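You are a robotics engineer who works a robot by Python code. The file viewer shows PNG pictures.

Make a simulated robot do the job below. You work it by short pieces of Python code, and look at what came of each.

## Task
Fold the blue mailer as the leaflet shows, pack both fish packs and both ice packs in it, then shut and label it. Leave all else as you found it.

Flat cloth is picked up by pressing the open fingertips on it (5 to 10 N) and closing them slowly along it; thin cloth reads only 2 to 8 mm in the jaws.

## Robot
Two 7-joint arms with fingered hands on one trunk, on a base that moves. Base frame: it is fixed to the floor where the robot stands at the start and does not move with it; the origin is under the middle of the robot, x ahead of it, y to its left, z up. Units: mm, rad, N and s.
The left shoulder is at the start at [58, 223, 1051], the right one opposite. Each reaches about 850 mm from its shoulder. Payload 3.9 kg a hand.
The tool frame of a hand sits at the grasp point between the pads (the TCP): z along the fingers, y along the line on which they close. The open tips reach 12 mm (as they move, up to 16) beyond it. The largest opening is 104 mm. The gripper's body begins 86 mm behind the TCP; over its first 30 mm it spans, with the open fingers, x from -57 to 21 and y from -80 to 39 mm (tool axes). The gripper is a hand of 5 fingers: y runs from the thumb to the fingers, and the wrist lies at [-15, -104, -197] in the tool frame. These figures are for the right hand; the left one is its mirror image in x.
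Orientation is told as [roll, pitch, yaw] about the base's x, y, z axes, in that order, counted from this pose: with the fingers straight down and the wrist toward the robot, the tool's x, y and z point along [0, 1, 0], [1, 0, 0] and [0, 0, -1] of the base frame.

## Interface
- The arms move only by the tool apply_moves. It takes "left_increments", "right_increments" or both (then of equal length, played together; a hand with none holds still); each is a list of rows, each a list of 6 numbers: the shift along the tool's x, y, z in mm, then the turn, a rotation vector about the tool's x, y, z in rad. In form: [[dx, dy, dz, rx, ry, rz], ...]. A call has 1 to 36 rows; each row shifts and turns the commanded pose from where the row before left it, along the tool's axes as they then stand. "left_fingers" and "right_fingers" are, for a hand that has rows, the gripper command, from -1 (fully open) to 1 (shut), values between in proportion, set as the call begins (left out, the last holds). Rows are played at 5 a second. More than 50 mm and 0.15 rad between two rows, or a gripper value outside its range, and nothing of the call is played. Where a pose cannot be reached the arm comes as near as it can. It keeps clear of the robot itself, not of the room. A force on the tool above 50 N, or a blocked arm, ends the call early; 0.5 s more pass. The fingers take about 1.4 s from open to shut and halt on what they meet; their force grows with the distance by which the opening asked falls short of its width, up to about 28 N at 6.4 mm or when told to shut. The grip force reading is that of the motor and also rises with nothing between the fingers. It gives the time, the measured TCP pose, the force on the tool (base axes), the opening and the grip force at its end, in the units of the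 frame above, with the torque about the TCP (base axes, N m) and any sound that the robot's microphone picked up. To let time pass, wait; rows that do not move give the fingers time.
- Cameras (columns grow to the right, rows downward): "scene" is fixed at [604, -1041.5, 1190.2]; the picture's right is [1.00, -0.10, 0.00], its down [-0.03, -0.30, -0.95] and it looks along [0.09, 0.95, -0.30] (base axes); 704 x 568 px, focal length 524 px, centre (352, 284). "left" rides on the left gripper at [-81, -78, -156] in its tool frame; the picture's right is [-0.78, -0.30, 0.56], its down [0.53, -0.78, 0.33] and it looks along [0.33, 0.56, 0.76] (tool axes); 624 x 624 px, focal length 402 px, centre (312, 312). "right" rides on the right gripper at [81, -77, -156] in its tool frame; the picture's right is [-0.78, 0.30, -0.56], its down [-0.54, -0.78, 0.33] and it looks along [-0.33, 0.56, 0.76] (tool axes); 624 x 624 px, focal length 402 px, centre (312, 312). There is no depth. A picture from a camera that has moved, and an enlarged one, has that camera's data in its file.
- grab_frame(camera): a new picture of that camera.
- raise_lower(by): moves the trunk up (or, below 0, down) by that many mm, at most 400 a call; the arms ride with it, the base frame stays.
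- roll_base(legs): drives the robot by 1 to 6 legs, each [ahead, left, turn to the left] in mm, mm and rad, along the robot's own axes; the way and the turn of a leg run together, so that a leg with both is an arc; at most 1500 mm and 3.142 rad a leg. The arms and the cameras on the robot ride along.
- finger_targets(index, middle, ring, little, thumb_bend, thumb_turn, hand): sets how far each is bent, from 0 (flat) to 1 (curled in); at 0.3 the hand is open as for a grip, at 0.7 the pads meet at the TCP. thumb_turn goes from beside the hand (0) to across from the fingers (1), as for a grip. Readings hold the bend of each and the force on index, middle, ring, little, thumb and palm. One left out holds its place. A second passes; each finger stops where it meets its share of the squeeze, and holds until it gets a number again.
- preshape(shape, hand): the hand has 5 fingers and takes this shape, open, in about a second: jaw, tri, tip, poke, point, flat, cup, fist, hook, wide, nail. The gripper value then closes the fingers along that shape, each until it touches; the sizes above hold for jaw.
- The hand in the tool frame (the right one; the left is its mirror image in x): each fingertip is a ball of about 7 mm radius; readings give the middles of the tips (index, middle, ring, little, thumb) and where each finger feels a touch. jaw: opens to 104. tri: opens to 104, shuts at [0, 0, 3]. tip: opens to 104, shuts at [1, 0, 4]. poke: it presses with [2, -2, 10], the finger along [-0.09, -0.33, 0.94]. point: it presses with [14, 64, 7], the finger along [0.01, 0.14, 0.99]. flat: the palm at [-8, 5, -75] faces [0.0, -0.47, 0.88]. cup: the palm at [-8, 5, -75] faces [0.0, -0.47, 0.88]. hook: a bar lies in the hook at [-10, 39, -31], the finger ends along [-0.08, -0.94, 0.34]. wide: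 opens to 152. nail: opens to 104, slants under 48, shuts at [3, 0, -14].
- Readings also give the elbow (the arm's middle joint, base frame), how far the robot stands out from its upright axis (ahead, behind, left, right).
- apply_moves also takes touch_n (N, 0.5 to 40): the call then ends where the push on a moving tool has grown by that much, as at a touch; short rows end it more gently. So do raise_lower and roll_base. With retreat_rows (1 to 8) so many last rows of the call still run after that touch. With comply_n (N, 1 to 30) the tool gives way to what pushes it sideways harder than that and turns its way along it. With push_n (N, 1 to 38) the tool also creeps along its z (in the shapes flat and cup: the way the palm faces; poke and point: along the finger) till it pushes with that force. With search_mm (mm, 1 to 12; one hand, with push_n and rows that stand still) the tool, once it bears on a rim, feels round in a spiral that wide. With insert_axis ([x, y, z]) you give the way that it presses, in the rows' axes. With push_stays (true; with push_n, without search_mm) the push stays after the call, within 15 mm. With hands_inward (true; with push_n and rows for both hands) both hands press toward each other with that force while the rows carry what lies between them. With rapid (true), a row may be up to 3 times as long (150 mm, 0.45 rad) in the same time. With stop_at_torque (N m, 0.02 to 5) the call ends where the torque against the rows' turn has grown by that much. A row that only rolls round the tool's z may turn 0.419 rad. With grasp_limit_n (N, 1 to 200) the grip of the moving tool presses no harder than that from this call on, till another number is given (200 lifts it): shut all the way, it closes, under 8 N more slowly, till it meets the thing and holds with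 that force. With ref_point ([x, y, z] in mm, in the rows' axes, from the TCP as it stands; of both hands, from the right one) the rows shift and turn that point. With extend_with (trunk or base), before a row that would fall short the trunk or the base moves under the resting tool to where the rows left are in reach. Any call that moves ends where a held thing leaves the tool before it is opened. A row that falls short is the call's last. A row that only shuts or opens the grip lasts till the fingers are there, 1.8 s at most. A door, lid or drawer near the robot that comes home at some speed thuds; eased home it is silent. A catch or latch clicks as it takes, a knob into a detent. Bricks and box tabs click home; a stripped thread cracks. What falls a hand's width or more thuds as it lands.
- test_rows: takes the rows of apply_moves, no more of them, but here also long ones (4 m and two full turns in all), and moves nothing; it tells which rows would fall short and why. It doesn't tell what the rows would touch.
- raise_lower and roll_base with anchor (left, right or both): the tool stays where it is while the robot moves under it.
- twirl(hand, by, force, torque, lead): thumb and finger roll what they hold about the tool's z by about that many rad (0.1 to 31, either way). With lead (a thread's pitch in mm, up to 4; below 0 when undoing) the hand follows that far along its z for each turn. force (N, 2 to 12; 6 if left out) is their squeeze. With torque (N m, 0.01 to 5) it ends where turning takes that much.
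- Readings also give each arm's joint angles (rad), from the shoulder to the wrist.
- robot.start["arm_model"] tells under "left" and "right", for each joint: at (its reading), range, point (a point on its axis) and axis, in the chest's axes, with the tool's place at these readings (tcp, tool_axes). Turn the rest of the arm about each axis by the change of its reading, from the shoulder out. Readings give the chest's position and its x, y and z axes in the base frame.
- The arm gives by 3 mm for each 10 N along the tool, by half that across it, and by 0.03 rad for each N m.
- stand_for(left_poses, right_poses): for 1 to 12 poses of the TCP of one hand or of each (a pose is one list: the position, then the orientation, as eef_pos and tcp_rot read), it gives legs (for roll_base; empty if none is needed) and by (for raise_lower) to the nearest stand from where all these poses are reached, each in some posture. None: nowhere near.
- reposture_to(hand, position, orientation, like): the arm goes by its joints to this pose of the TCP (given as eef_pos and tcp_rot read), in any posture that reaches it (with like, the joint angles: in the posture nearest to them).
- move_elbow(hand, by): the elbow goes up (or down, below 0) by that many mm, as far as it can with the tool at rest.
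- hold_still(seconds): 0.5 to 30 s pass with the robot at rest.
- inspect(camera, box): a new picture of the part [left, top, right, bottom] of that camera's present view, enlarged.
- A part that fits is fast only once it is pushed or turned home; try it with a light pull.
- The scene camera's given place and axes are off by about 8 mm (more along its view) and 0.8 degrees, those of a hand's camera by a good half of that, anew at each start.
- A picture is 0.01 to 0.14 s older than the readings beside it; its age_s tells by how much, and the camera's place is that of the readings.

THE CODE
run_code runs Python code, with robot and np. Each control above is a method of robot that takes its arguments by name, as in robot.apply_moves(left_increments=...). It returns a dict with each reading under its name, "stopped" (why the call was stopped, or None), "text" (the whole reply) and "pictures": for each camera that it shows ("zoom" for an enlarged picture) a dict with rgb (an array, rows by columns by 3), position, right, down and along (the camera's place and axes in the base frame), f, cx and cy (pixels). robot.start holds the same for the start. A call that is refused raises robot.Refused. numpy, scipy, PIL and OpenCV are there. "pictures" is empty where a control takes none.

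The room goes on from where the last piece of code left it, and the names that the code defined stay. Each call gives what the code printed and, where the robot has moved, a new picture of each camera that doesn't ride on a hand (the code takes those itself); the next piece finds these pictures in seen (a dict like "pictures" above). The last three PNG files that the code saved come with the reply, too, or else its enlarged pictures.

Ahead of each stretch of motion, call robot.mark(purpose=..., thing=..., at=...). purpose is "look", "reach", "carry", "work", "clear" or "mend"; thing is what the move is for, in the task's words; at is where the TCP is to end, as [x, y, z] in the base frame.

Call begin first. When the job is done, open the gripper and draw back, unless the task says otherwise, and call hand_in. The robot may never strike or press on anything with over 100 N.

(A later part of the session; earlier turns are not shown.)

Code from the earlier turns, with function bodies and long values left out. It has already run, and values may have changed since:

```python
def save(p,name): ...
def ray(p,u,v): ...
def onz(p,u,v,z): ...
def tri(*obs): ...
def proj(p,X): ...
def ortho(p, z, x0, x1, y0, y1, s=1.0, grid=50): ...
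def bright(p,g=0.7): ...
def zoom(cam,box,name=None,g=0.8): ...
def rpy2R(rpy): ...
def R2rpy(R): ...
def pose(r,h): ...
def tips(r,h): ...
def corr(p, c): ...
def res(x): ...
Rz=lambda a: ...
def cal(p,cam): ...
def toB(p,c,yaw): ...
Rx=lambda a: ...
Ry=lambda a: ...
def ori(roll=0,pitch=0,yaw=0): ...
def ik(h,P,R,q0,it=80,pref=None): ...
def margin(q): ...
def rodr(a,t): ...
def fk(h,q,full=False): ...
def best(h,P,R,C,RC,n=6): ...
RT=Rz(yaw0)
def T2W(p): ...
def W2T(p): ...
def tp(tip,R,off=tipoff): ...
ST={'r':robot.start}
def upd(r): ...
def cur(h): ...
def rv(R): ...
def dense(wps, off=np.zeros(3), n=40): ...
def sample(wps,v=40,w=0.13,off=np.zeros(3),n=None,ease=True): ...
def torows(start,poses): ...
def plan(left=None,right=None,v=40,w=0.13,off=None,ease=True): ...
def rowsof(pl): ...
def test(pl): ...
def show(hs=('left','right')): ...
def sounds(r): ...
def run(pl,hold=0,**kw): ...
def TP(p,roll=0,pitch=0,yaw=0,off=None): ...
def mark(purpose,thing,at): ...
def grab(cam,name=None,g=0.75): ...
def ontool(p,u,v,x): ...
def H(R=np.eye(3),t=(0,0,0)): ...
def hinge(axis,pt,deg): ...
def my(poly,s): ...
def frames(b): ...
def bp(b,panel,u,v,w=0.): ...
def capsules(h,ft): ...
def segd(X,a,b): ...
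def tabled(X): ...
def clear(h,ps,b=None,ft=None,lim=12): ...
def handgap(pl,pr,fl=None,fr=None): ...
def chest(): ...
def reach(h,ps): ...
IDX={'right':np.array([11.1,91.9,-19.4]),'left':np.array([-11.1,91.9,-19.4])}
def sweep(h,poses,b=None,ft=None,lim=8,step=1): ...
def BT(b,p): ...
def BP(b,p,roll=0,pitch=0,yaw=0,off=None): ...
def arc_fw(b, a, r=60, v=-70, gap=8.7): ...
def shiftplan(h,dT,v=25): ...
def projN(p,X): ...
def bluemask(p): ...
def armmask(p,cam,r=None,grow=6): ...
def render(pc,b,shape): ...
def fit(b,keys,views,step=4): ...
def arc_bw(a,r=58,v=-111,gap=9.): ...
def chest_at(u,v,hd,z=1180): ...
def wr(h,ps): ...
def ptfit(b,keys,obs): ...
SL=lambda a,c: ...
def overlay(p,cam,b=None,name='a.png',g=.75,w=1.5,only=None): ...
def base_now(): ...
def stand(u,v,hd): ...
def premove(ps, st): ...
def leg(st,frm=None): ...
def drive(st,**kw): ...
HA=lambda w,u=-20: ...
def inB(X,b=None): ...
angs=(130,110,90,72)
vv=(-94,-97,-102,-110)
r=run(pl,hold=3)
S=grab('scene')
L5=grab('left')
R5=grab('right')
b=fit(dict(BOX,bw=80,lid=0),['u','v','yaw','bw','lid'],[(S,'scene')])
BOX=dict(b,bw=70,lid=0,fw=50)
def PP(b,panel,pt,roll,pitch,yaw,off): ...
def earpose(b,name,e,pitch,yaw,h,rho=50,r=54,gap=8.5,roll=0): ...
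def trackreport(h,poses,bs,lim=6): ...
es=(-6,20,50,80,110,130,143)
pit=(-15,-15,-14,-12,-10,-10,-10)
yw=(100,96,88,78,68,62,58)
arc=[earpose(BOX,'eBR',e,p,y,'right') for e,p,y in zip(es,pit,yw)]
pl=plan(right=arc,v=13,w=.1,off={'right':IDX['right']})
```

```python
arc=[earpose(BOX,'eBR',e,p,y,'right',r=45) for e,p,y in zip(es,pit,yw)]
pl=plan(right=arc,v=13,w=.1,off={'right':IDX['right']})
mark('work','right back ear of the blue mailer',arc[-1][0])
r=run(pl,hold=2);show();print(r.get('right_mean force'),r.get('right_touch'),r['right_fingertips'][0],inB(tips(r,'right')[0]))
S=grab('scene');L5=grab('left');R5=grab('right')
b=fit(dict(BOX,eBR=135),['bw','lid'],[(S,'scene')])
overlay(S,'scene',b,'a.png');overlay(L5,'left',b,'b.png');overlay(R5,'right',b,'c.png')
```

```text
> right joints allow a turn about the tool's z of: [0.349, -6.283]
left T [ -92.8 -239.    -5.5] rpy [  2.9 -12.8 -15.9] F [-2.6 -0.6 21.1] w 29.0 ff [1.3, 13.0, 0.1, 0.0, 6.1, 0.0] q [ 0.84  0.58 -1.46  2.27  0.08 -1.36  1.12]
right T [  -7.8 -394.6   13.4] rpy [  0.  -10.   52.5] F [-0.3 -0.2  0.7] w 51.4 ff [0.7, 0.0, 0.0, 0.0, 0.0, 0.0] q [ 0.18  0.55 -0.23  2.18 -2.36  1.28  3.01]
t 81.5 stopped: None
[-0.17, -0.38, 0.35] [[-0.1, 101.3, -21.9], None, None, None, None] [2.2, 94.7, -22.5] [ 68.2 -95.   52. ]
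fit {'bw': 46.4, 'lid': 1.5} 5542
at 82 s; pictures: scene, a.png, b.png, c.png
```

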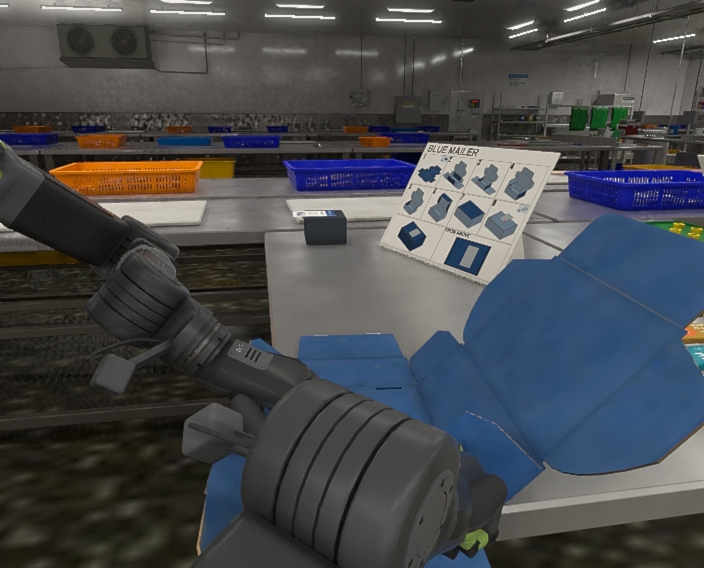

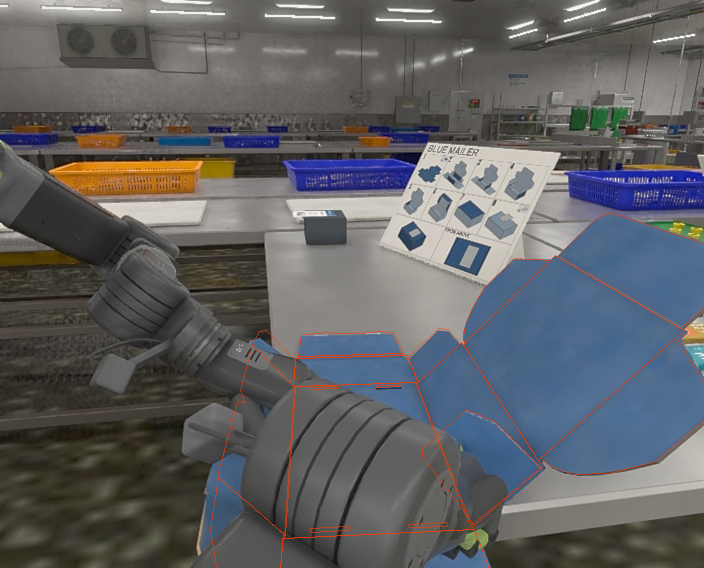

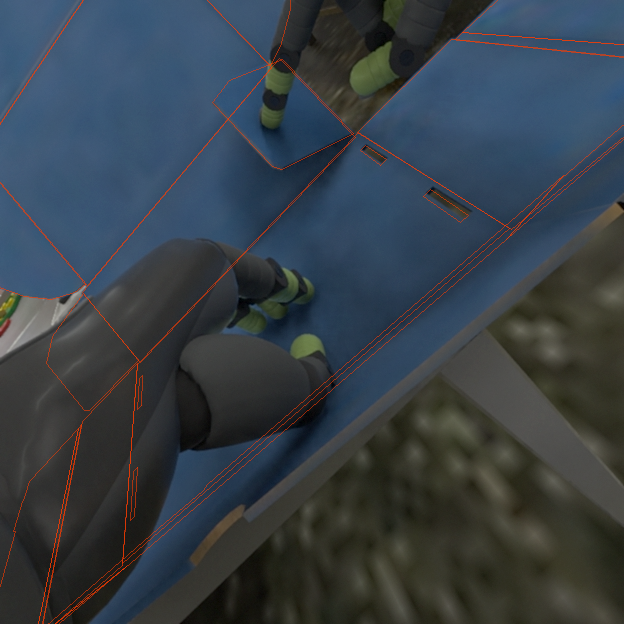

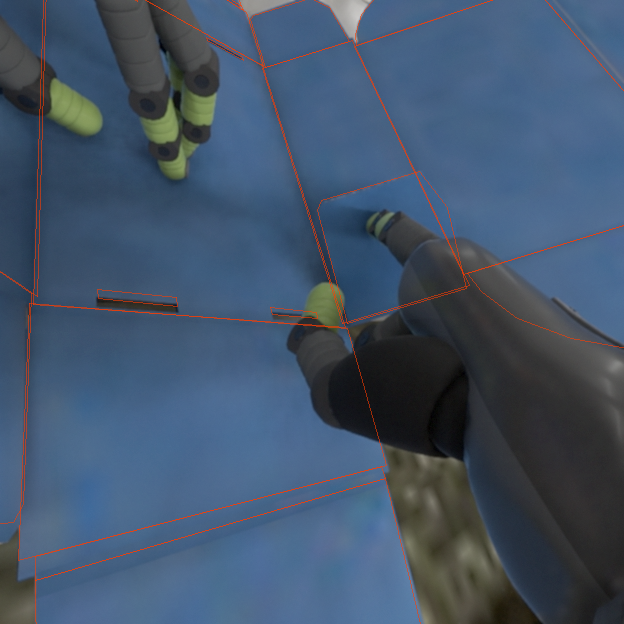

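```python
r=ST['r'];print(r['text'])
print([inB(t) for t in tips(r,'left')]);P,R=cur('left');print([None if t is None else inB(P+R@np.array(t)) for t in r['left_touch']])
b=ptfit(dict(b,fw=35),['fw'],[(L5,'left','fw',(-160.5,-11,1.5),(243,505)),(L5,'left','fw',(-160.5,11,1.5),(191,561)),(L5,'left','fw',(-160.5,-124,1.5),(620,201))])
overlay(zoom('scene',[150,310,470,568]),'scene',b,'a.png')
print(clear('right',cur('right'),b,lim=30),handgap(cur('left'),cur('right')))
```

```text
clock: 81.5
left_eef_pos: [595.4, -580.0, 847.7]
left_tcp_rot: [0.05, -0.224, -0.202]
left_wrist_force: [-2.5, -0.8, 21.1]
left_mean force: [-2.23, 0.35, 20.69]
left_still pressing with: 20
left_wrist_torque: [-0.19, -1.06, 0.06]
left_gripper_width: 29.0
left_finger_force: 10.2
left_shape: fingers
left_bend: [0.29, 0.29, 0.3, 0.3, 0.94, 0.84]
left_finger forces: [1.3, 13.0, 0.1, 0.0, 6.1, 0.0]
left_fingertips: [[-5.8, 60.5, 1.5], [11.5, 62.5, 2.7], [28.1, 59.9, 0.0], [43.2, 56.6, -18.9], [-3.8, 17.3, -9.6]]
left_touch: [[-5.8, 57.9, 8.4], [8.0, 64.7, 9.7], -, -, [-6.0, 19.5, -0.7]]
left_joint angles: [0.84, 0.583, -1.457, 2.274, 0.077, -1.363, 1.124]
left_elbow: [364.5, -257.1, 982.9]
right_eef_pos: [691.8, -728.8, 866.6]
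right_tcp_rot: [0.0, -0.174, 0.992]
right_wrist_force: [-0.3, -0.2, 0.7]
right_mean force: [-0.17, -0.38, 0.35]
right_wrist_torque: [0.05, -0.02, -0.01]
right_gripper_width: 51.4
right_finger_force: 0.1
right_shape: fingers
right_bend: [0.01, 1.0, 1.0, 1.0, 0.99, 0.86]
right_finger forces: [0.7, 0.0, 0.0, 0.0, 0.0, 0.0]
right_fingertips: [[2.2, 94.7, -22.5], [-9.6, -6.7, -57.3], [-24.8, -9.8, -63.3], [-36.7, -9.7, -67.0], [19.2, 30.1, -25.6]]
right_touch: [[-0.1, 101.3, -21.9], -, -, -, -]
right_joint angles: [0.18, 0.55, -0.23, 2.176, -2.358, 1.283, 3.007]
right_elbow: [444.7, -1044.0, 905.9]
right joints allow a turn about the tool's z of: [0.349, -6.283]
trunk travel left (down, up): [-296.0, 95.0]
robot x, y, heading: [257.3, -693.8, 0.289]
stands out: [487.0, 371.0, 451.0, 465.0]
chest position: [235.2, -698.9, 1181.5]
chest axes: [[0.9583, 0.2838, -0.0322], [-0.2839, 0.9588, 0.0002], [0.031, 0.0089, 0.9995]]
[array([-19.3, -41.4,   6.2]), array([-14.1, -24.7,   6.3]), array([-14.4,  -8. ,   9.2]), array([-19.3,   7.3,  27.6]), array([-62.9, -31.9,   7.5])]
[array([-20.2, -40.9,  -1.1]), array([-11. , -28.5,  -0.2]), None, None, array([-59.1, -34.4,  -0.8])]
ptfit {'fw': 39.4} [ -7.  15.  -6.   2. -13.  17.]
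{'index3-eBR': 3.3, 'index2-eBR': 18.3} (95.1, 'index2', 'thumb3')
at 82 s; pictures: a.png
```

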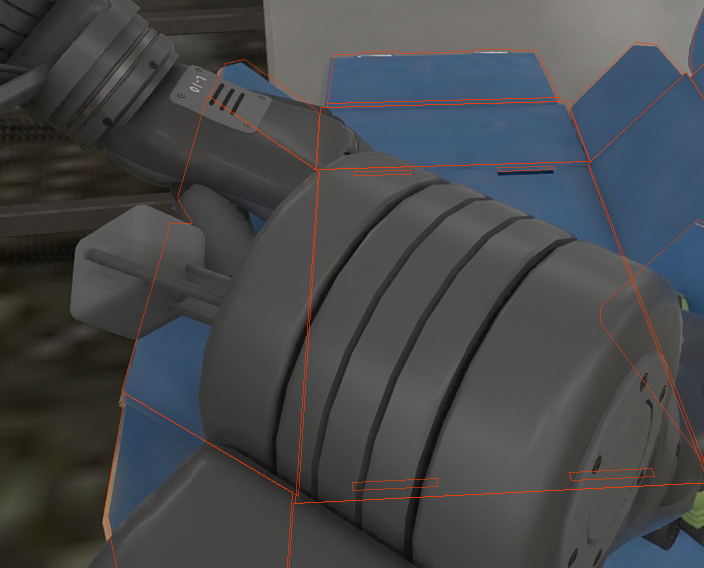

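```python
BOX=dict(b,bw=46.5,lid=1,eBR=80,fw=39)
es=(115,85,50,10);pit=(-10,-12,-16,-22);yw=(66,78,90,98)
a1=[earpose(BOX,'eBR',e,p,y,'right',r=r_,rho=ro,gap=10) for e,p,y,r_,ro in zip(es,pit,yw,(22,30,42,55),(52,50,45,30))]
angs=(36,55,75,88);pit=(-28,-28,-25,-22)
a2=[BP(BOX,arc_bw(a,r=60,v=-110,gap=8.5),0,p,104,IDX['right']) for a,p in zip(angs,pit)]
a3=[BP(BOX,arc_bw(60,r=60,v=-116,gap=10),0,-22,102,IDX['right'])]
trackreport('right',a1+a2+a3,[dict(BOX,eBR=max(e,80)) for e in es]+[dict(BOX,bw=max(a,46)) for a in angs]+[dict(BOX,bw=70)])
p1=sample([cur('right')]+a1+a2[:1],18,.13,IDX['right']);p2=sample(a2,11,.1,IDX['right']);p3=sample(a2[-1:]+a3,11,.1,IDX['right'])
pl={'right':p1+p2+p3};test(pl);sweep('right',p1[3:],BOX)
```

```text
[  57.9 -111.1   49.6] {'index3-eBR': 2.1} (105.9, 'index2', 'index3')
   [  65.2 -138.3   53.7] {'index3-eBR': 4.8} (129.1, 'index2', 'index3')
   [  88.6 -160.6   48.1] {} (158.1, 'index3', 'index3')
   [ 121.2 -155.3   35. ] {} (175.4, 'index3', 'index3')
   [ 133.5 -110.    26.7] {} (161.9, 'index3', 'index3')
   [ 121.4 -110.    42.6] {'index2-bw': 5.5, 'index2-eBR': 5.5} (152.8, 'middle2', 'index3')
   [ 103.7 -110.    54.1] {} (139.3, 'middle2', 'index3')
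   [  90.6 -110.    58. ] {} (129.4, 'middle2', 'index3')
   [ 118.7 -116.    45.3] {} (154.2, 'index3', 'index3')
TEST 25 every row is in reach
right fingertips at the last pose, as now bent (base frame): [[800.0, -672.0, 894.0], [831.0, -775.0, 889.0], [848.0, -777.0, 892.0], [860.0, -775.0, 896.0], [795.0, -735.0, 873.0]]
 clearance right {'index3-eBR': (-2.5, 0), 'index2-eBR': (5.2, 0)}
at 82 s; pictures: scene
```

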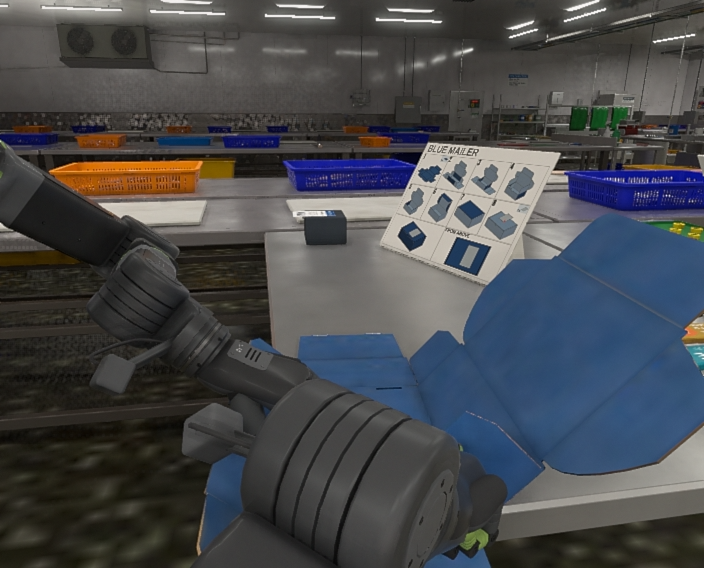

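```python
mark('mend','back wall of the blue mailer',a2[-1][0])
r=run({'right':p1});show();print(r['right_fingertips'][0],inB(tips(r,'right')[0]),r['left_fingertips'][4])
S=grab('scene');L5=grab('left');R5=grab('right')
b=fit(dict(BOX),['u','v','yaw','bw','lid','fw'],[(S,'scene')])
overlay(S,'scene',b,'a.png');overlay(L5,'left',b,'b.png');overlay(R5,'right',b,'c.png')
```

```text
> right joints allow a turn about the tool's z of: [1.571, -0.349]
left T [ -92.5 -239.    -5.2] rpy [  2.7 -12.8 -15.8] F [-3.2  1.9 20.2] w 29.2 ff [1.2, 12.7, 0.1, 0.0, 6.7, 0.1] q [ 0.84  0.58 -1.46  2.28  0.08 -1.37  1.12]
right T [ 132.6 -415.8  -42. ] rpy [  0.2 -27.8  98.5] F [0.  0.3 0.3] w 50.7 ff [0.1, 0.0, 0.0, 0.1, 0.0, 0.0] q [ 0.82  0.41 -0.3   0.72 -1.52  1.58  1.47]
t 84.8 stopped: None
[12.0, 95.9, -24.1] [ 135.1 -111.3   24.1] [-2.7, 17.3, -10.6]
fit {'u': -13.6, 'v': -221.9, 'yaw': -5.1, 'bw': 47.1, 'lid': 0.6, 'fw': 40.6} 6293
at 85 s; pictures: scene, a.png, b.png, c.png
```

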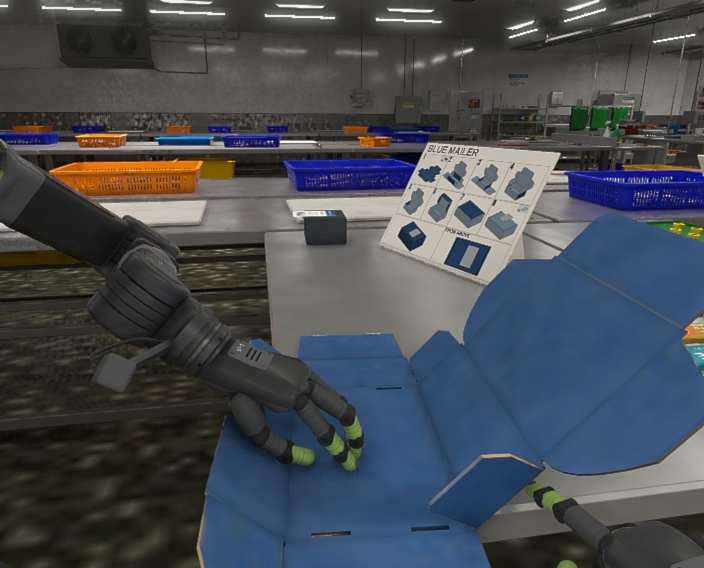

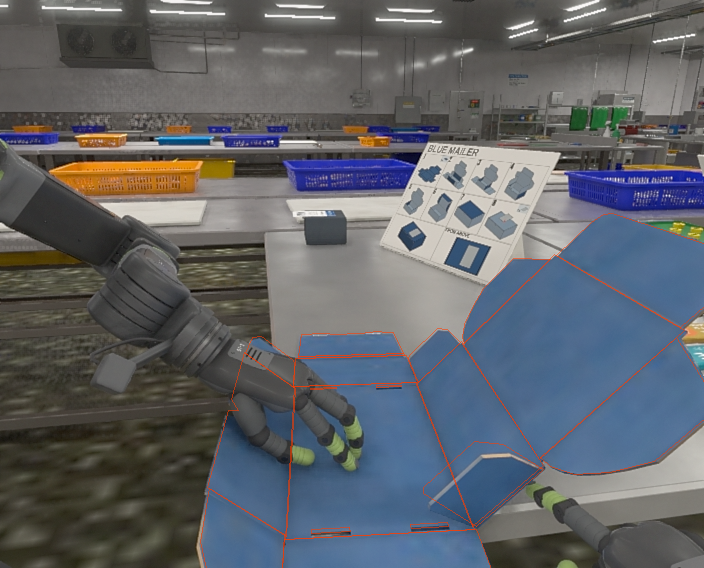

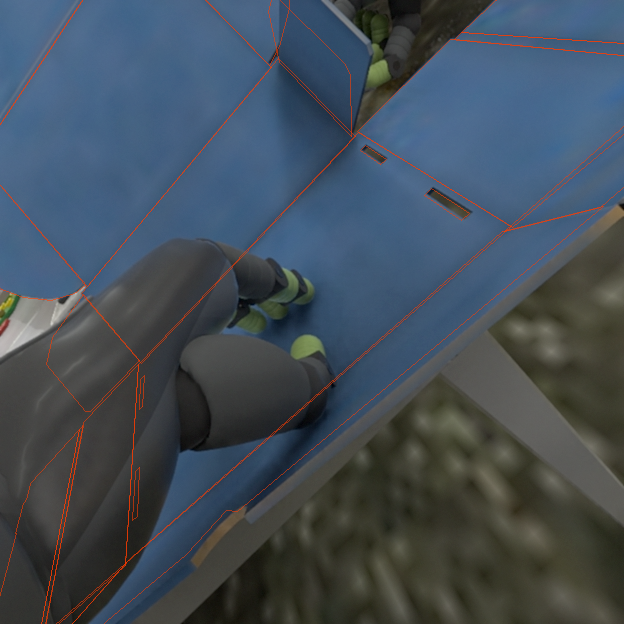

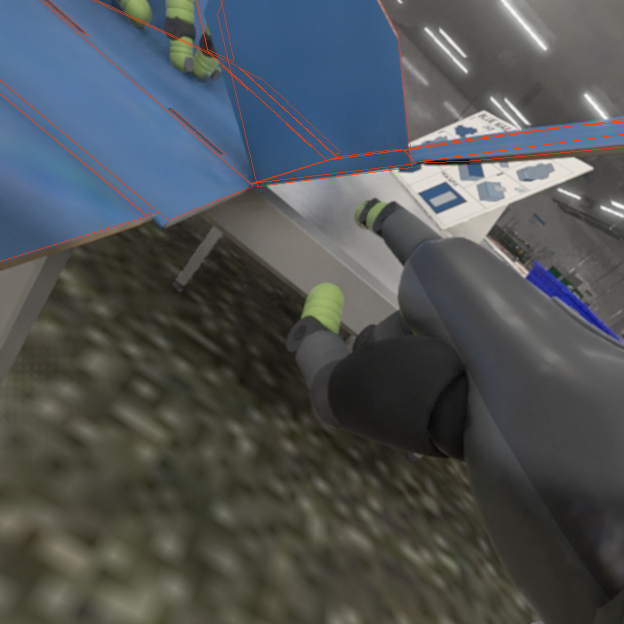

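```python
b=ptfit(b,['eBR'],[(S,'scene','eBR',(143,-199.5,-1.5),(483,458)),(S,'scene','eBR',(87,-199.5,-1.5),(431,503))]);BOX=b
angs=(55,75,90);pit=(-28,-25,-22)
a2=[BP(BOX,arc_bw(a,r=60,v=-108,gap=8),0,p,104,IDX['right']) for a,p in zip(angs,pit)]
a3=[BP(BOX,arc_bw(a,r=60,v=-112,gap=10),0,-24,103,IDX['right']) for a in (70,44)]
r=run(plan(right=a2,v=11,w=.1,off={'right':IDX['right']}),hold=2);show(['right']);print(r.get('right_mean force'),r.get('right_touch'),inB(tips(r,'right')[0]))
S1=grab('scene');b1=fit(dict(BOX,bw=88),['bw','lid'],[(S1,'scene')]);overlay(S1,'scene',b1,'b.png')
r=run(plan(right=a3,v=11,w=.1,off={'right':IDX['right']}),hold=2);show(['right']);print(r.get('right_mean force'),inB(tips(r,'right')[0]))
S=grab('scene');b=fit(dict(BOX,bw=60),['bw','lid'],[(S,'scene')]);overlay(S,'scene',b,'a.png')
```

```text
ptfit {'eBR': 68.9} [ 1. -2.  0.  1.]
  > right joints allow a turn about the tool's z of: [1.396, -5.061]
right T [  86.3 -410.8   -1.8] rpy [  0.1 -21.9  98.7] F [ 0.3  0.3 -0.7] w 58.4 ff [0.4, 0.1, 0.0, 0.1, 0.0, 0.0] q [ 0.65  0.5  -0.27  1.23 -1.55  1.56  1.8 ]
t 87.1 stopped: None
[1.0, 0.11, 0.03] [[16.7, 103.4, -33.5], None, None, None, None] [  87.5 -100.5   68.6]
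fit {'bw': 88.4, 'lid': -0.5} 5188
  > right joints allow a turn about the tool's z of: [1.396, -0.524]
right T [ 128.7 -420.   -30.4] rpy [ -0.1 -24.2  98.1] F [-0.1 -0.5 -0.5] w 51.5 ff [0.0, 0.0, 0.1, 0.1, 0.0, 0.1] q [ 0.79  0.44 -0.3   0.86 -1.55  1.57  1.57]
t 89.1 stopped: None
[-0.05, 0.07, 0.07] [ 130.5 -111.4   32.3]
fit {'bw': 60.3, 'lid': -0.2} 5934
at 89 s; pictures: scene, b.png, a.png
```

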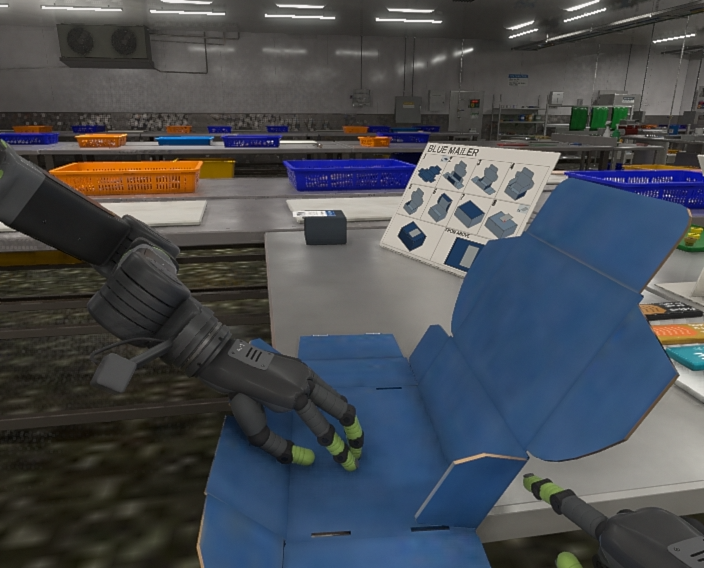

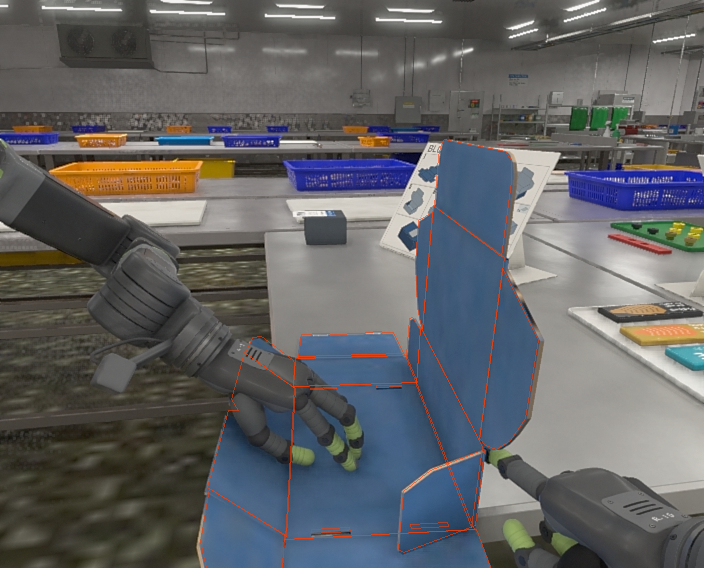

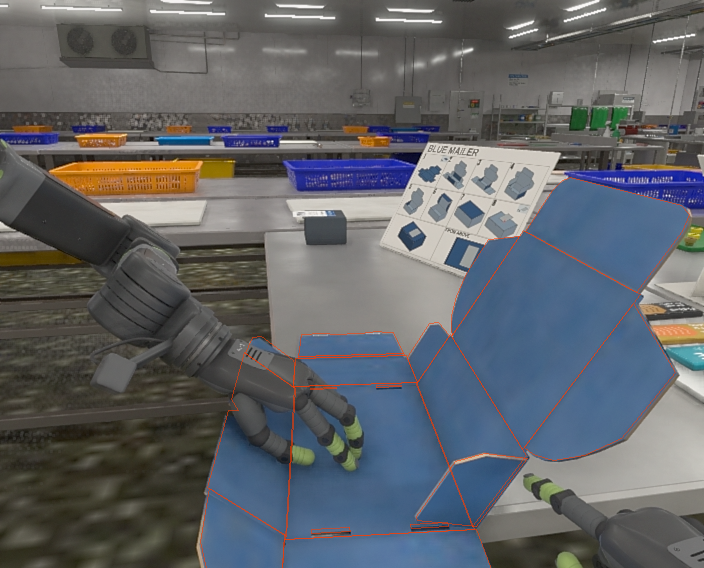

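```python
BOX=dict(b,fw=40,lid=0)
es=(-10,15,45,75,100);pit=(-32,-30,-26,-22,-20);yw=(62,66,74,82,86)
arc=[earpose(BOX,'eFR',e,p,y,'right',r=r_,rho=50) for e,p,y,r_ in zip(es,pit,yw,(54,52,48,44,42))]
trackreport('right',arc,[dict(BOX,eFR=max(e,0)) for e in es],lim=10)
app=[BP(BOX,[120,-190,60],0,-22,98,IDX['right']),BP(BOX,[-20,-235,72],0,-22,85,IDX['right']),BP(BOX,[-140,-225,48],0,-30,66,IDX['right']),arc[0]]
p1=sample([cur('right')]+app,40,.13,IDX['right']);p2=sample(arc,13,.1,IDX['right'])
test({'right':p1+p2});sweep('right',p1,BOX,lim=12)
```

```text
[-132.3 -171.8   19.9] {'index2-eFR': 5.4, 'index3-eFR': 6.4} (128.3, 'cam', 'index2')
   [-116.8 -174.5   35.3] {'index3-eFR': -0.9, 'index2-eFR': -0.5, 'index1-eFR': 8.1} (128.7, 'cam', 'index2')
   [ -97.9 -165.4   51.6] {'index3-eFR': -1.1, 'index2-eFR': 4.7} (111.8, 'palm', 'index3')
   [ -84.1 -145.2   61.9] {'index3-eFR': -1.0, 'index2-eFR': 9.7} (88.2, 'palm', 'index3')
   [ -79.6 -123.7   64.1] {'index3-eFR': -0.7} (66.4, 'palm', 'index3')
TEST 24 every row is in reach
right fingertips at the last pose, as now bent (base frame): [[595.0, -678.0, 919.0], [606.0, -788.0, 914.0], [621.0, -794.0, 918.0], [633.0, -795.0, 922.0], [581.0, -740.0, 897.0]]
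 clearance right {'index3-eFR': (3.7, 11), 'index2-eFR': (4.9, 11), 'index1-eFR': (10.2, 12)}
at 89 s; pictures: scene
```

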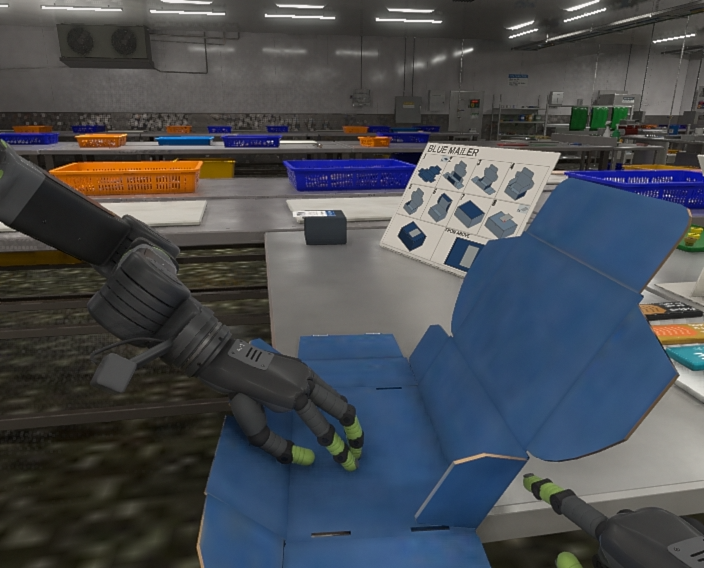

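```python
es=(-12,15,45,75,106)
arc=[earpose(BOX,'eFR',e,p,y,'right',r=r_,rho=50) for e,p,y,r_ in zip(es,pit,yw,(54,52,48,44,42))]
app=[BP(BOX,[120,-190,60],0,-22,98,IDX['right']),BP(BOX,[-20,-238,72],0,-22,85,IDX['right']),BP(BOX,[-145,-230,45],0,-30,66,IDX['right']),arc[0]]
p1=sample([cur('right')]+app,40,.13,IDX['right']);p2=sample(arc,14,.1,IDX['right'])
back=BP(BOX,[-78,-190,75],0,-18,86,IDX['right']);p3=sample([arc[-1],back],18,.1,IDX['right'])
mark('reach','right front ear of the blue mailer',arc[0][0]);r=run({'right':p1})
mark('work','right front ear of the blue mailer',arc[-1][0]);r=run({'right':sample([cur('right')]+arc[1:],14,.1,IDX['right'])+p3});show()
S=grab('scene');L5=grab('left');R5=grab('right')
b=fit(dict(BOX,eFR=69),['u','v','yaw','bw','fw'],[(S,'scene')])
overlay(S,'scene',b,'a.png');overlay(L5,'left',b,'b.png');overlay(R5,'right',b,'c.png')
```

```text
> right joints allow a turn about the tool's z of: [0.698, -3.316]
  > right joints allow a turn about the tool's z of: [0.873, -3.665]
left T [ -92.8 -239.1   -5. ] rpy [  2.7 -12.7 -15.8] F [-1.8  1.6 19.8] w 29.3 ff [1.2, 11.1, 0.1, 0.0, 8.4, 0.0] q [ 0.84  0.58 -1.46  2.27  0.09 -1.36  1.12]
right T [-108.6 -486.9   19.6] rpy [ -0.2 -18.3  80.9] F [-0.4  0.1 -0.3] w 50.6 ff [0.0, 0.0, 0.0, 0.0, 0.0, 0.0] q [-0.3   0.73  0.26  2.22 -1.56  1.28  2.22]
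t 96.1 stopped: None
fit {'u': -13.2, 'v': -221.9, 'yaw': -5.2, 'bw': 60.4, 'fw': 38.8} 6302
at 96 s; pictures: scene, a.png, b.png, c.png
```

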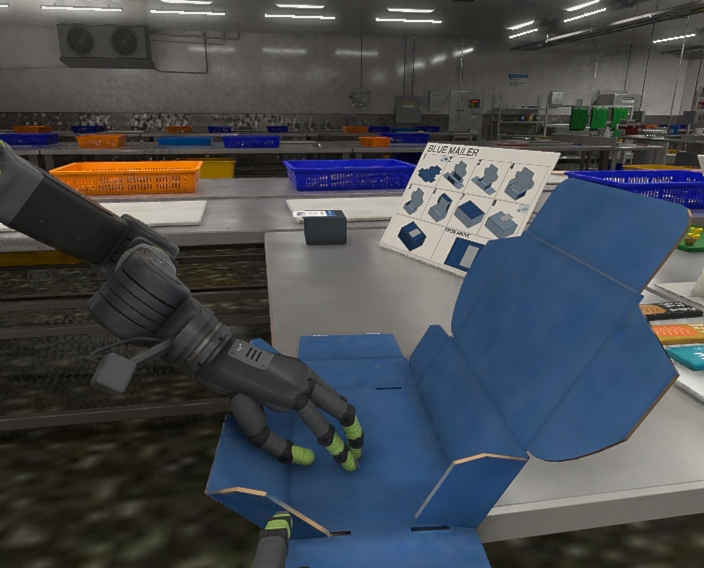

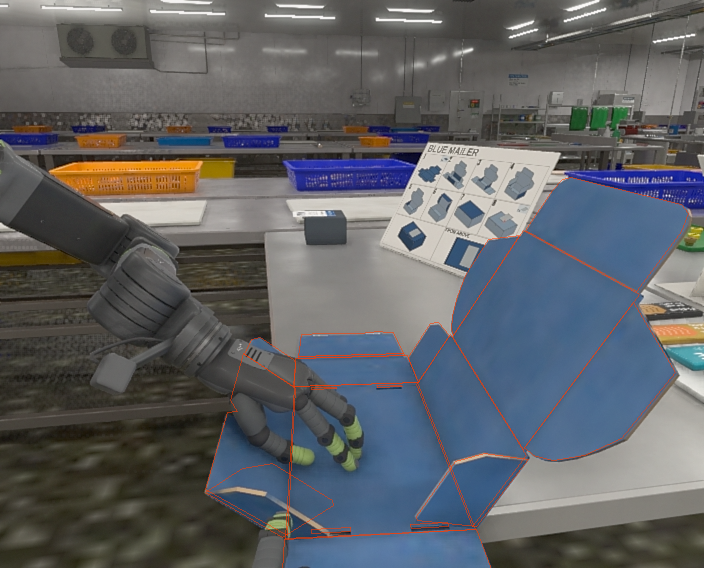

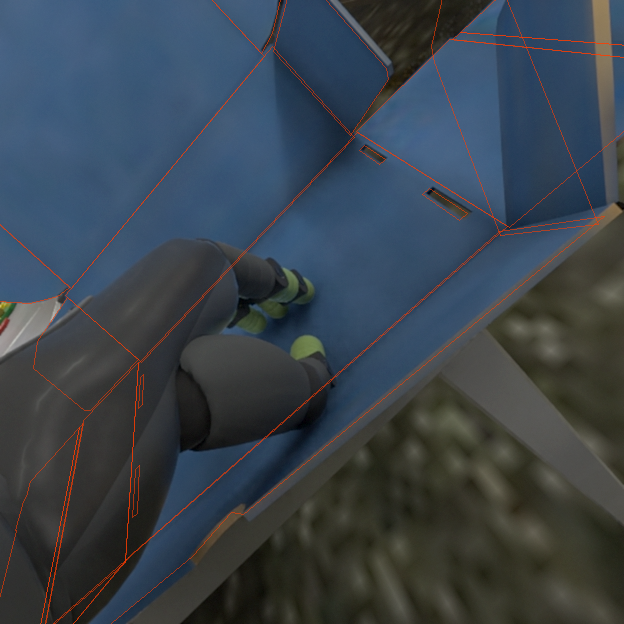

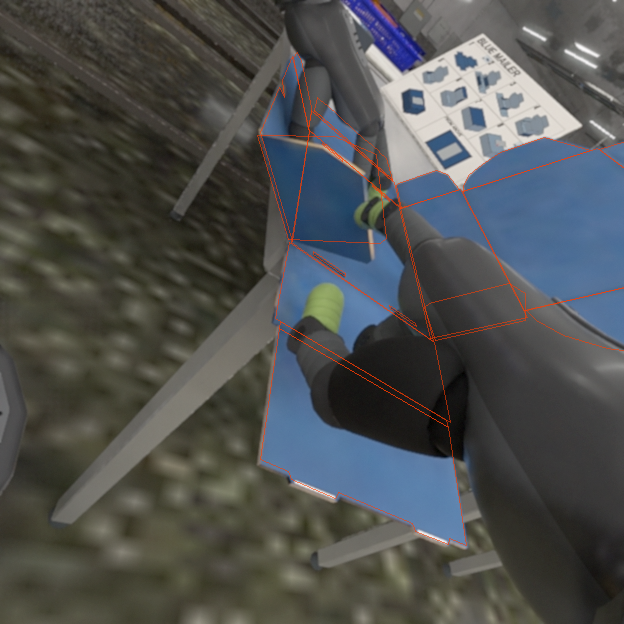

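```python
b=ptfit(b,['eFR'],[(S,'scene','eFR',(-143,-199.5,-1.5),(265,494)),(S,'scene','eFR',(-87,-199.5,-1.5),(328,535))]);BOX=b
IDX['left']=IDX['right']*[-1,1,1]
st=(-500,-268,5)
P,R=cur('left')
Lup=premove(BP(BOX,[-10,215,135],0,-12,-45,IDX['left']),st)
Rup=premove(BP(BOX,[-70,-190,135],0,0,88,IDX['right']),st)
pl=plan(left=[(P+RT@np.array([12,5,60.]),R),Lup],right=[Rup],v=42,w=.13)
test(pl);sweep('left',pl['left'],lim=12);sweep('right',pl['right'],lim=12);print(min(handgap(a,b) for a,b in zip(pl['left'],pl['right'])),inB(Lup[0]+Lup[1]@IDX['left']),inB(Rup[0]+Rup[1]@IDX['right']))
```

```text
ptfit {'eFR': 51.4} [-4.  0. -4. -3.]
TEST 10 every row is in reach
left fingertips at the last pose, as now bent (base frame): [[676.0, -314.0, 941.0], [688.0, -302.0, 941.0], [697.0, -288.0, 943.0], [701.0, -272.0, 961.0], [643.0, -284.0, 946.0]]
right fingertips at the last pose, as now bent (base frame): [[677.0, -748.0, 988.0], [705.0, -849.0, 1022.0], [722.0, -850.0, 1027.0], [733.0, -848.0, 1031.0], [675.0, -814.0, 990.0]]
 clearance left {}
 clearance right {'index3-eFR': (9.8, 0)}
(132.3, 'palm', 'index3') [ 14.3 218.8 135. ] [   5.9 -190.5  135. ]
at 96 s; pictures: scene
```

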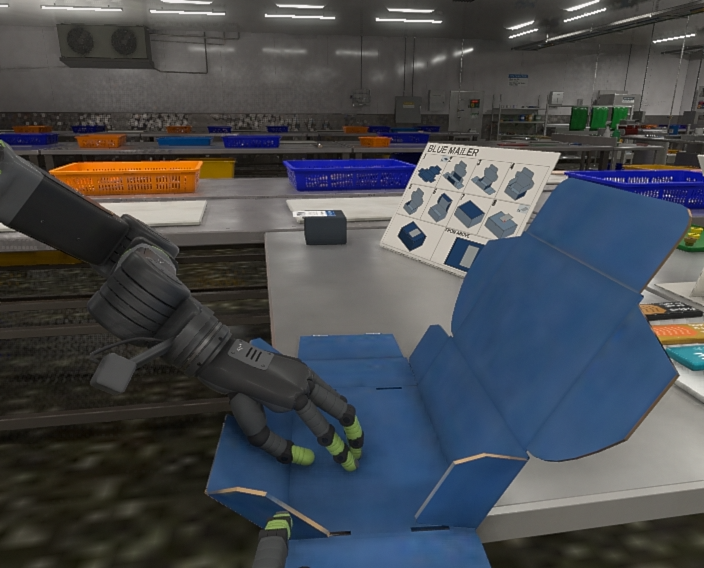

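```python
Rup=premove(BP(BOX,[-35,-70,140],0,8,92,IDX['right']),st)
P2,R2=cur('right')
pl=plan(left=[(P+RT@np.array([12,5,60.]),R),Lup],right=[(P2+RT@np.array([15,-5,55.]),R2),Rup],v=42,w=.13)
test(pl);sweep('right',pl['right'],lim=12);g=min(handgap(a,b) for a,b in zip(pl['left'],pl['right']));print(g)
assert g[0]>25
mark('reach','left back ear of the blue mailer',BP(BOX,[125,186,40],0,-15,-60,IDX['left'])[0])
r=run(pl)
r=upd(robot.finger_targets(hand='left',index=0,middle=1,ring=1,little=1,thumb_bend=1));print(r['left_bend'],r['left_fingertips'])
r=drive(st);show();print(r['left_fingertips'],r['right_fingertips'])
S=grab('scene');L5=grab('left');R5=grab('right')
b=fit(dict(BOX),['u','v','yaw','bw','fw'],[(S,'scene')])
overlay(S,'scene',b,'a.png');overlay(L5,'left',b,'b.png');overlay(R5,'right',b,'c.png')
```

```text
TEST 10 every row is in reach
left fingertips at the last pose, as now bent (base frame): [[676.0, -314.0, 941.0], [688.0, -302.0, 941.0], [697.0, -288.0, 943.0], [701.0, -272.0, 961.0], [643.0, -284.0, 946.0]]
right fingertips at the last pose, as now bent (base frame): [[698.0, -625.0, 993.0], [733.0, -718.0, 1040.0], [749.0, -718.0, 1046.0], [761.0, -714.0, 1050.0], [701.0, -690.0, 1003.0]]
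 clearance right {}
(133.3, 'palm', 'index3')
  > left joints allow a turn about the tool's z of: [4.363, -0.698]
  > right joints allow a turn about the tool's z of: [0.698, -3.665]
  > stopped in row 3 (left hand): the held thing left the tool; the commanded pose is now the measured one
[0.0, 0.9, 0.87, 0.82, 1.0, 0.86] [[-11.7, 96.1, -25.0], [9.6, -19.7, -36.6], [22.8, -24.1, -35.2], [34.2, -17.0, -27.1], [-19.1, 30.1, -21.3]]
base T [-498.  -265.9] 4.8
left T [-135.1 -221.9   19.1] rpy [  2.9 -10.3 -23.2] F [ 0.8 -0.3  0.2] w 45.9 ff [0.0, 0.1, 0.0, 0.1, 0.0, 0.0] q [ 0.9   0.57 -1.4   2.29  0.22 -1.42  1.08]
right T [-185.7 -473.1   44.7] rpy [ -0.2 -18.3  73.7] F [ 1.   0.  -0.1] w 50.6 ff [0.0, 0.1, 0.1, 0.1, 0.0, 0.0] q [-0.26  0.77  0.3   2.24 -1.52  1.3   2.27]
t 102.9 stopped: None
[[-11.7, 96.1, -25.0], [9.6, -7.2, -56.8], [25.0, -9.3, -62.7], [37.2, -10.1, -66.5], [-17.7, 35.8, -34.1]] [[12.3, 96.7, -25.5], [-9.6, -6.7, -57.3], [-24.8, -9.8, -63.3], [-36.7, -9.7, -67.0], [19.2, 30.1, -25.6]]
fit {'u': -12.8, 'v': -221.6, 'yaw': -5.4, 'bw': 60.4, 'fw': 39.5} 6625
at 103 s; pictures: scene, a.png, b.png, c.png
```

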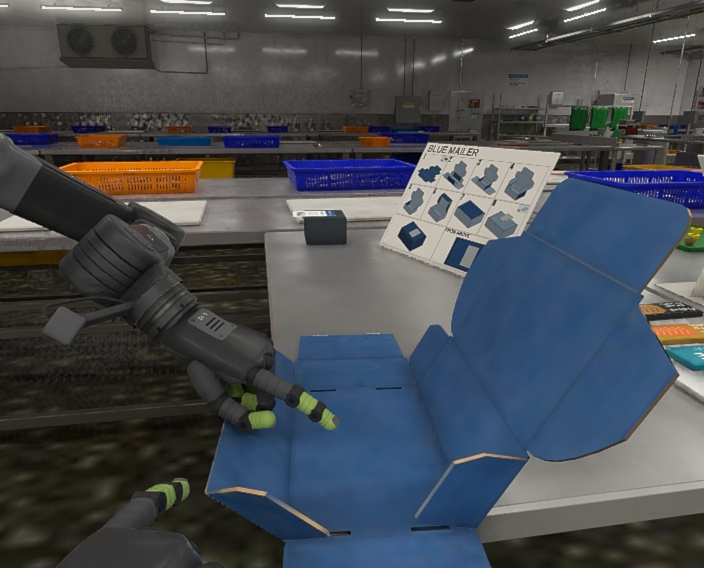

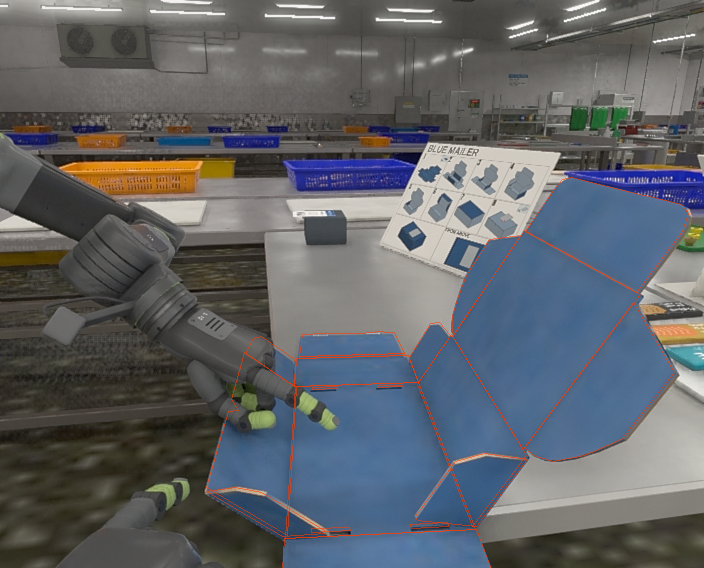

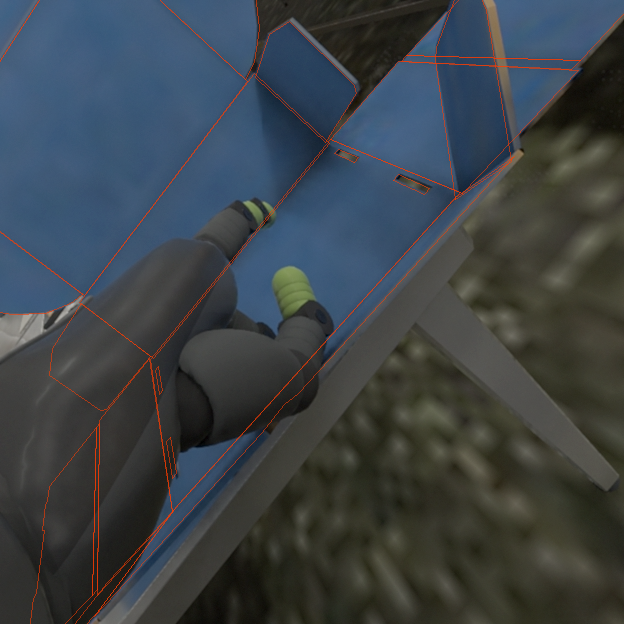

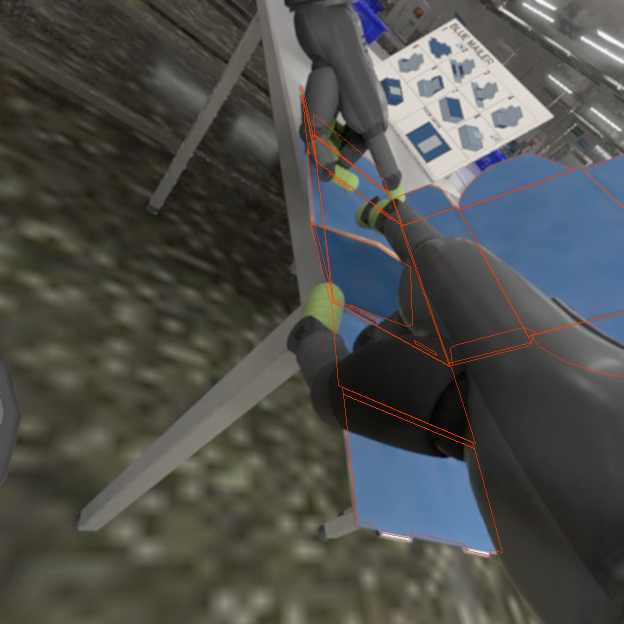

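```python
BOX=b
import re
class Stop(Exception): pass
def run(pl,hold=0,empty=True,allow=False,**kw):
    pl={h:list(v) for h,v in pl.items()}
    while True:
        N=len(list(pl.values())[0]);nc=int(np.ceil((N+hold)/36));L=int(np.ceil(N/nc));last=nc==1
        rows=rowsof({h:v[:L] for h,v in pl.items()})
        if last:
            for k in rows: rows[k]+=[[0.]*6]*hold
        r=upd(robot.apply_moves(**rows,**kw));sounds(r)
        if r['stopped']:
            if empty and 'held thing left' in r['stopped']:
                i=max(int(np.argmin([np.linalg.norm(p-cur(h)[0])+200*np.linalg.norm(rv(R@cur(h)[1].T)) for p,R in pl[h][:L]])) for h in pl)
                if i>=N-1: return r
                rest={h:v[i+1:] for h,v in pl.items()}
                pl={h:sample([cur(h),v[0]],n=2,ease=False)+v[1:] for h,v in rest.items()};continue
            if allow: return r
            raise Stop(r['stopped'])
        if last: return r
        pl={h:v[L:] for h,v in pl.items()}
def sounds(r):
    for l in r['text'].split('\n'):
        if not any(l.startswith(k) for k in ('clock','left_','right_','trunk travel','robot x','stands out','chest','left joints allow','right joints allow')): print('  >',l[:300])
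IDX['left']=np.array(ST['r']['left_fingertips'][0])
print(clear('left',cur('left'),lim=20),clear('right',cur('right'),lim=30))
e0=earpose(BOX,'eBL',0,-20,-62,'left',rho=58,r=48,gap=24)
print(inB(e0[0]+e0[1]@IDX['left']),clear('left',e0,lim=20))
P,R=cur('left')
lw=[(P+RT@np.array([5,15,55.]),R),BP(BOX,[40,190,125],0,-16,-45,IDX['left']),BP(BOX,[118,232,62],0,-20,-60,IDX['left']),e0]
rw=[BP(BOX,[-110,-140,135],0,-8,84,IDX['right']),BP(BOX,[-10,-5,95],0,20,98,IDX['right'])]
pl=plan(left=lw,right=rw,v=40,w=.13,off=IDX)
test(pl);sweep('left',pl['left'],lim=14);sweep('right',pl['right'],lim=20);print(min(handgap(a,b) for a,b in zip(pl['left'],pl['right'])))
```

```text
{'thumb2-fw': 5.7, 'thumb1-fw': 6.5, 'thumb3-fw': 12.5, 'middle2-fw': 14.6, 'middle3-fw': 15.3, 'ring1-fw': 15.3, 'middle1-fw': 16.5, 'ring2-fw': 16.7, 'ring3-fw': 17.8} {}
[124.6 182.   28.2] {'index2-eBL': -1.1, 'ring1-table': 1.0, 'middle1-table': 1.6, 'ring2-table': 2.5, 'index1-eBL': 3.0, 'middle2-table': 3.1, 'index3-eBL': 5.7, 'thumb2-iL': 5.7, 'thumb2-table': 5.8, 'thumb1-iL': 6.3, 'thumb3-iL': 7.7, 'thumb3-table': 7.8, 'thumb1-table': 9.1, 'middle3-table': 9.5, 'little1-table': 10.1, 'little2-table': 11.6, 'ring3-table': 11.7, 'little3-table': 18.3, 'thumb3-sL': 18.9}
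TEST 15 left hand would fall short: row 13 (row 13: the arm is stretched; short by 8.0 mm and 0.017 rad; the last pose is in reach with the trunk moved by -100.0 mm; with extend_with the robot looks for a place from which the rows are in reach)
left fingertips at the last pose, as now bent (base frame): [[801.0, -376.0, 882.0], [772.0, -270.0, 876.0], [784.0, -260.0, 881.0], [793.0, -252.0, 885.0], [769.0, -326.0, 870.0]]
right fingertips at the last pose, as now bent (base frame): [[662.0, -560.0, 948.0], [693.0, -642.0, 1014.0], [709.0, -642.0, 1020.0], [721.0, -638.0, 1023.0], [663.0, -622.0, 971.0]]
 clearance left {'index2-eBL': (-1.1, 14), 'ring1-table': (1.0, 14), 'middle1-table': (1.6, 14), 'ring2-table': (2.5, 14), 'index1-eBL': (3.0, 14), 'middle2-table': (3.1, 14), 'index3-eBL': (5.7, 14), 'thumb2-iL': (5.7, 14), 'thumb2-table': (5.8, 14), 'thumb1-iL': (6.3, 14), 'thumb3-iL': (7.7, 14), 'thumb3-table': (7.8, 14), 'thumb1-table': (9.1, 14), 'middle3-table': (9.5, 14), 'little1-table': (10.1, 14), 'little2-table': (11.6, 14), 'ring3-table': (11.7, 14)}
 clearance right {}
(133.0, 'thumb3', 'index3')
at 103 s; pictures: scene
```

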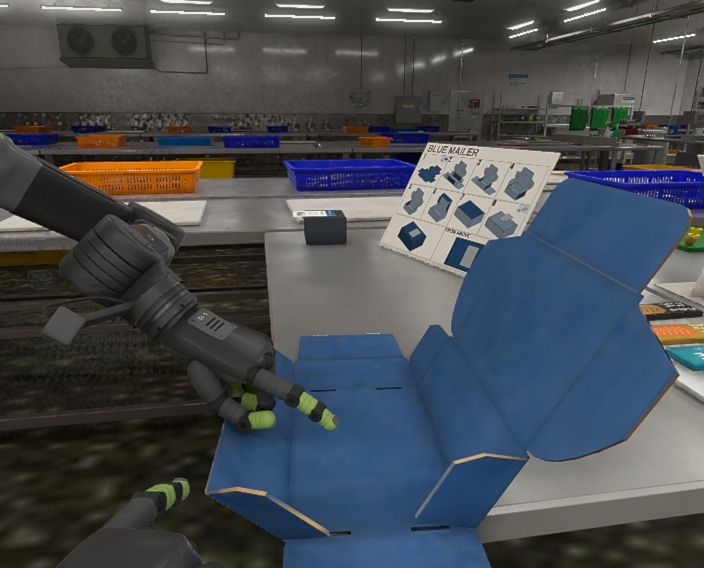

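```python
def wd(h,ps):
    C,RC=chest();return round(float(np.linalg.norm(RC.T@(wr(h,ps)-C)-[39,225 if h=='left' else -221,0])))
e0=earpose(BOX,'eBL',0,-12,-55,'left',rho=60,r=57,gap=27)
print(inB(e0[0]+e0[1]@IDX['left']),clear('left',e0,lim=14),wd('left',e0))
lw=[(P+RT@np.array([5,15,55.]),R),BP(BOX,[35,190,125],0,-12,-42,IDX['left']),BP(BOX,[112,226,68],0,-12,-50,IDX['left']),e0]
pl=plan(left=lw,right=rw,v=40,w=.13,off=IDX)
test(pl);sweep('left',pl['left'],lim=14);print([wd('left',p) for p in pl['left']])
```

```text
[131.6 184.   34.5] {'index2-eBL': 0.5, 'index1-eBL': 4.0, 'index3-eBL': 7.3} 606
TEST 14 every row is in reach
left fingertips at the last pose, as now bent (base frame): [[808.0, -374.0, 888.0], [766.0, -273.0, 898.0], [777.0, -262.0, 903.0], [786.0, -253.0, 907.0], [769.0, -327.0, 884.0]]
right fingertips at the last pose, as now bent (base frame): [[662.0, -560.0, 948.0], [693.0, -643.0, 1014.0], [710.0, -642.0, 1020.0], [721.0, -638.0, 1023.0], [663.0, -622.0, 971.0]]
 clearance left {'index2-eBL': (0.5, 13), 'index1-eBL': (4.0, 13), 'index3-eBL': (6.5, 12)}
[293, 280, 282, 294, 313, 339, 370, 408, 454, 499, 541, 581, 602, 606]
at 103 s; pictures: scene
```

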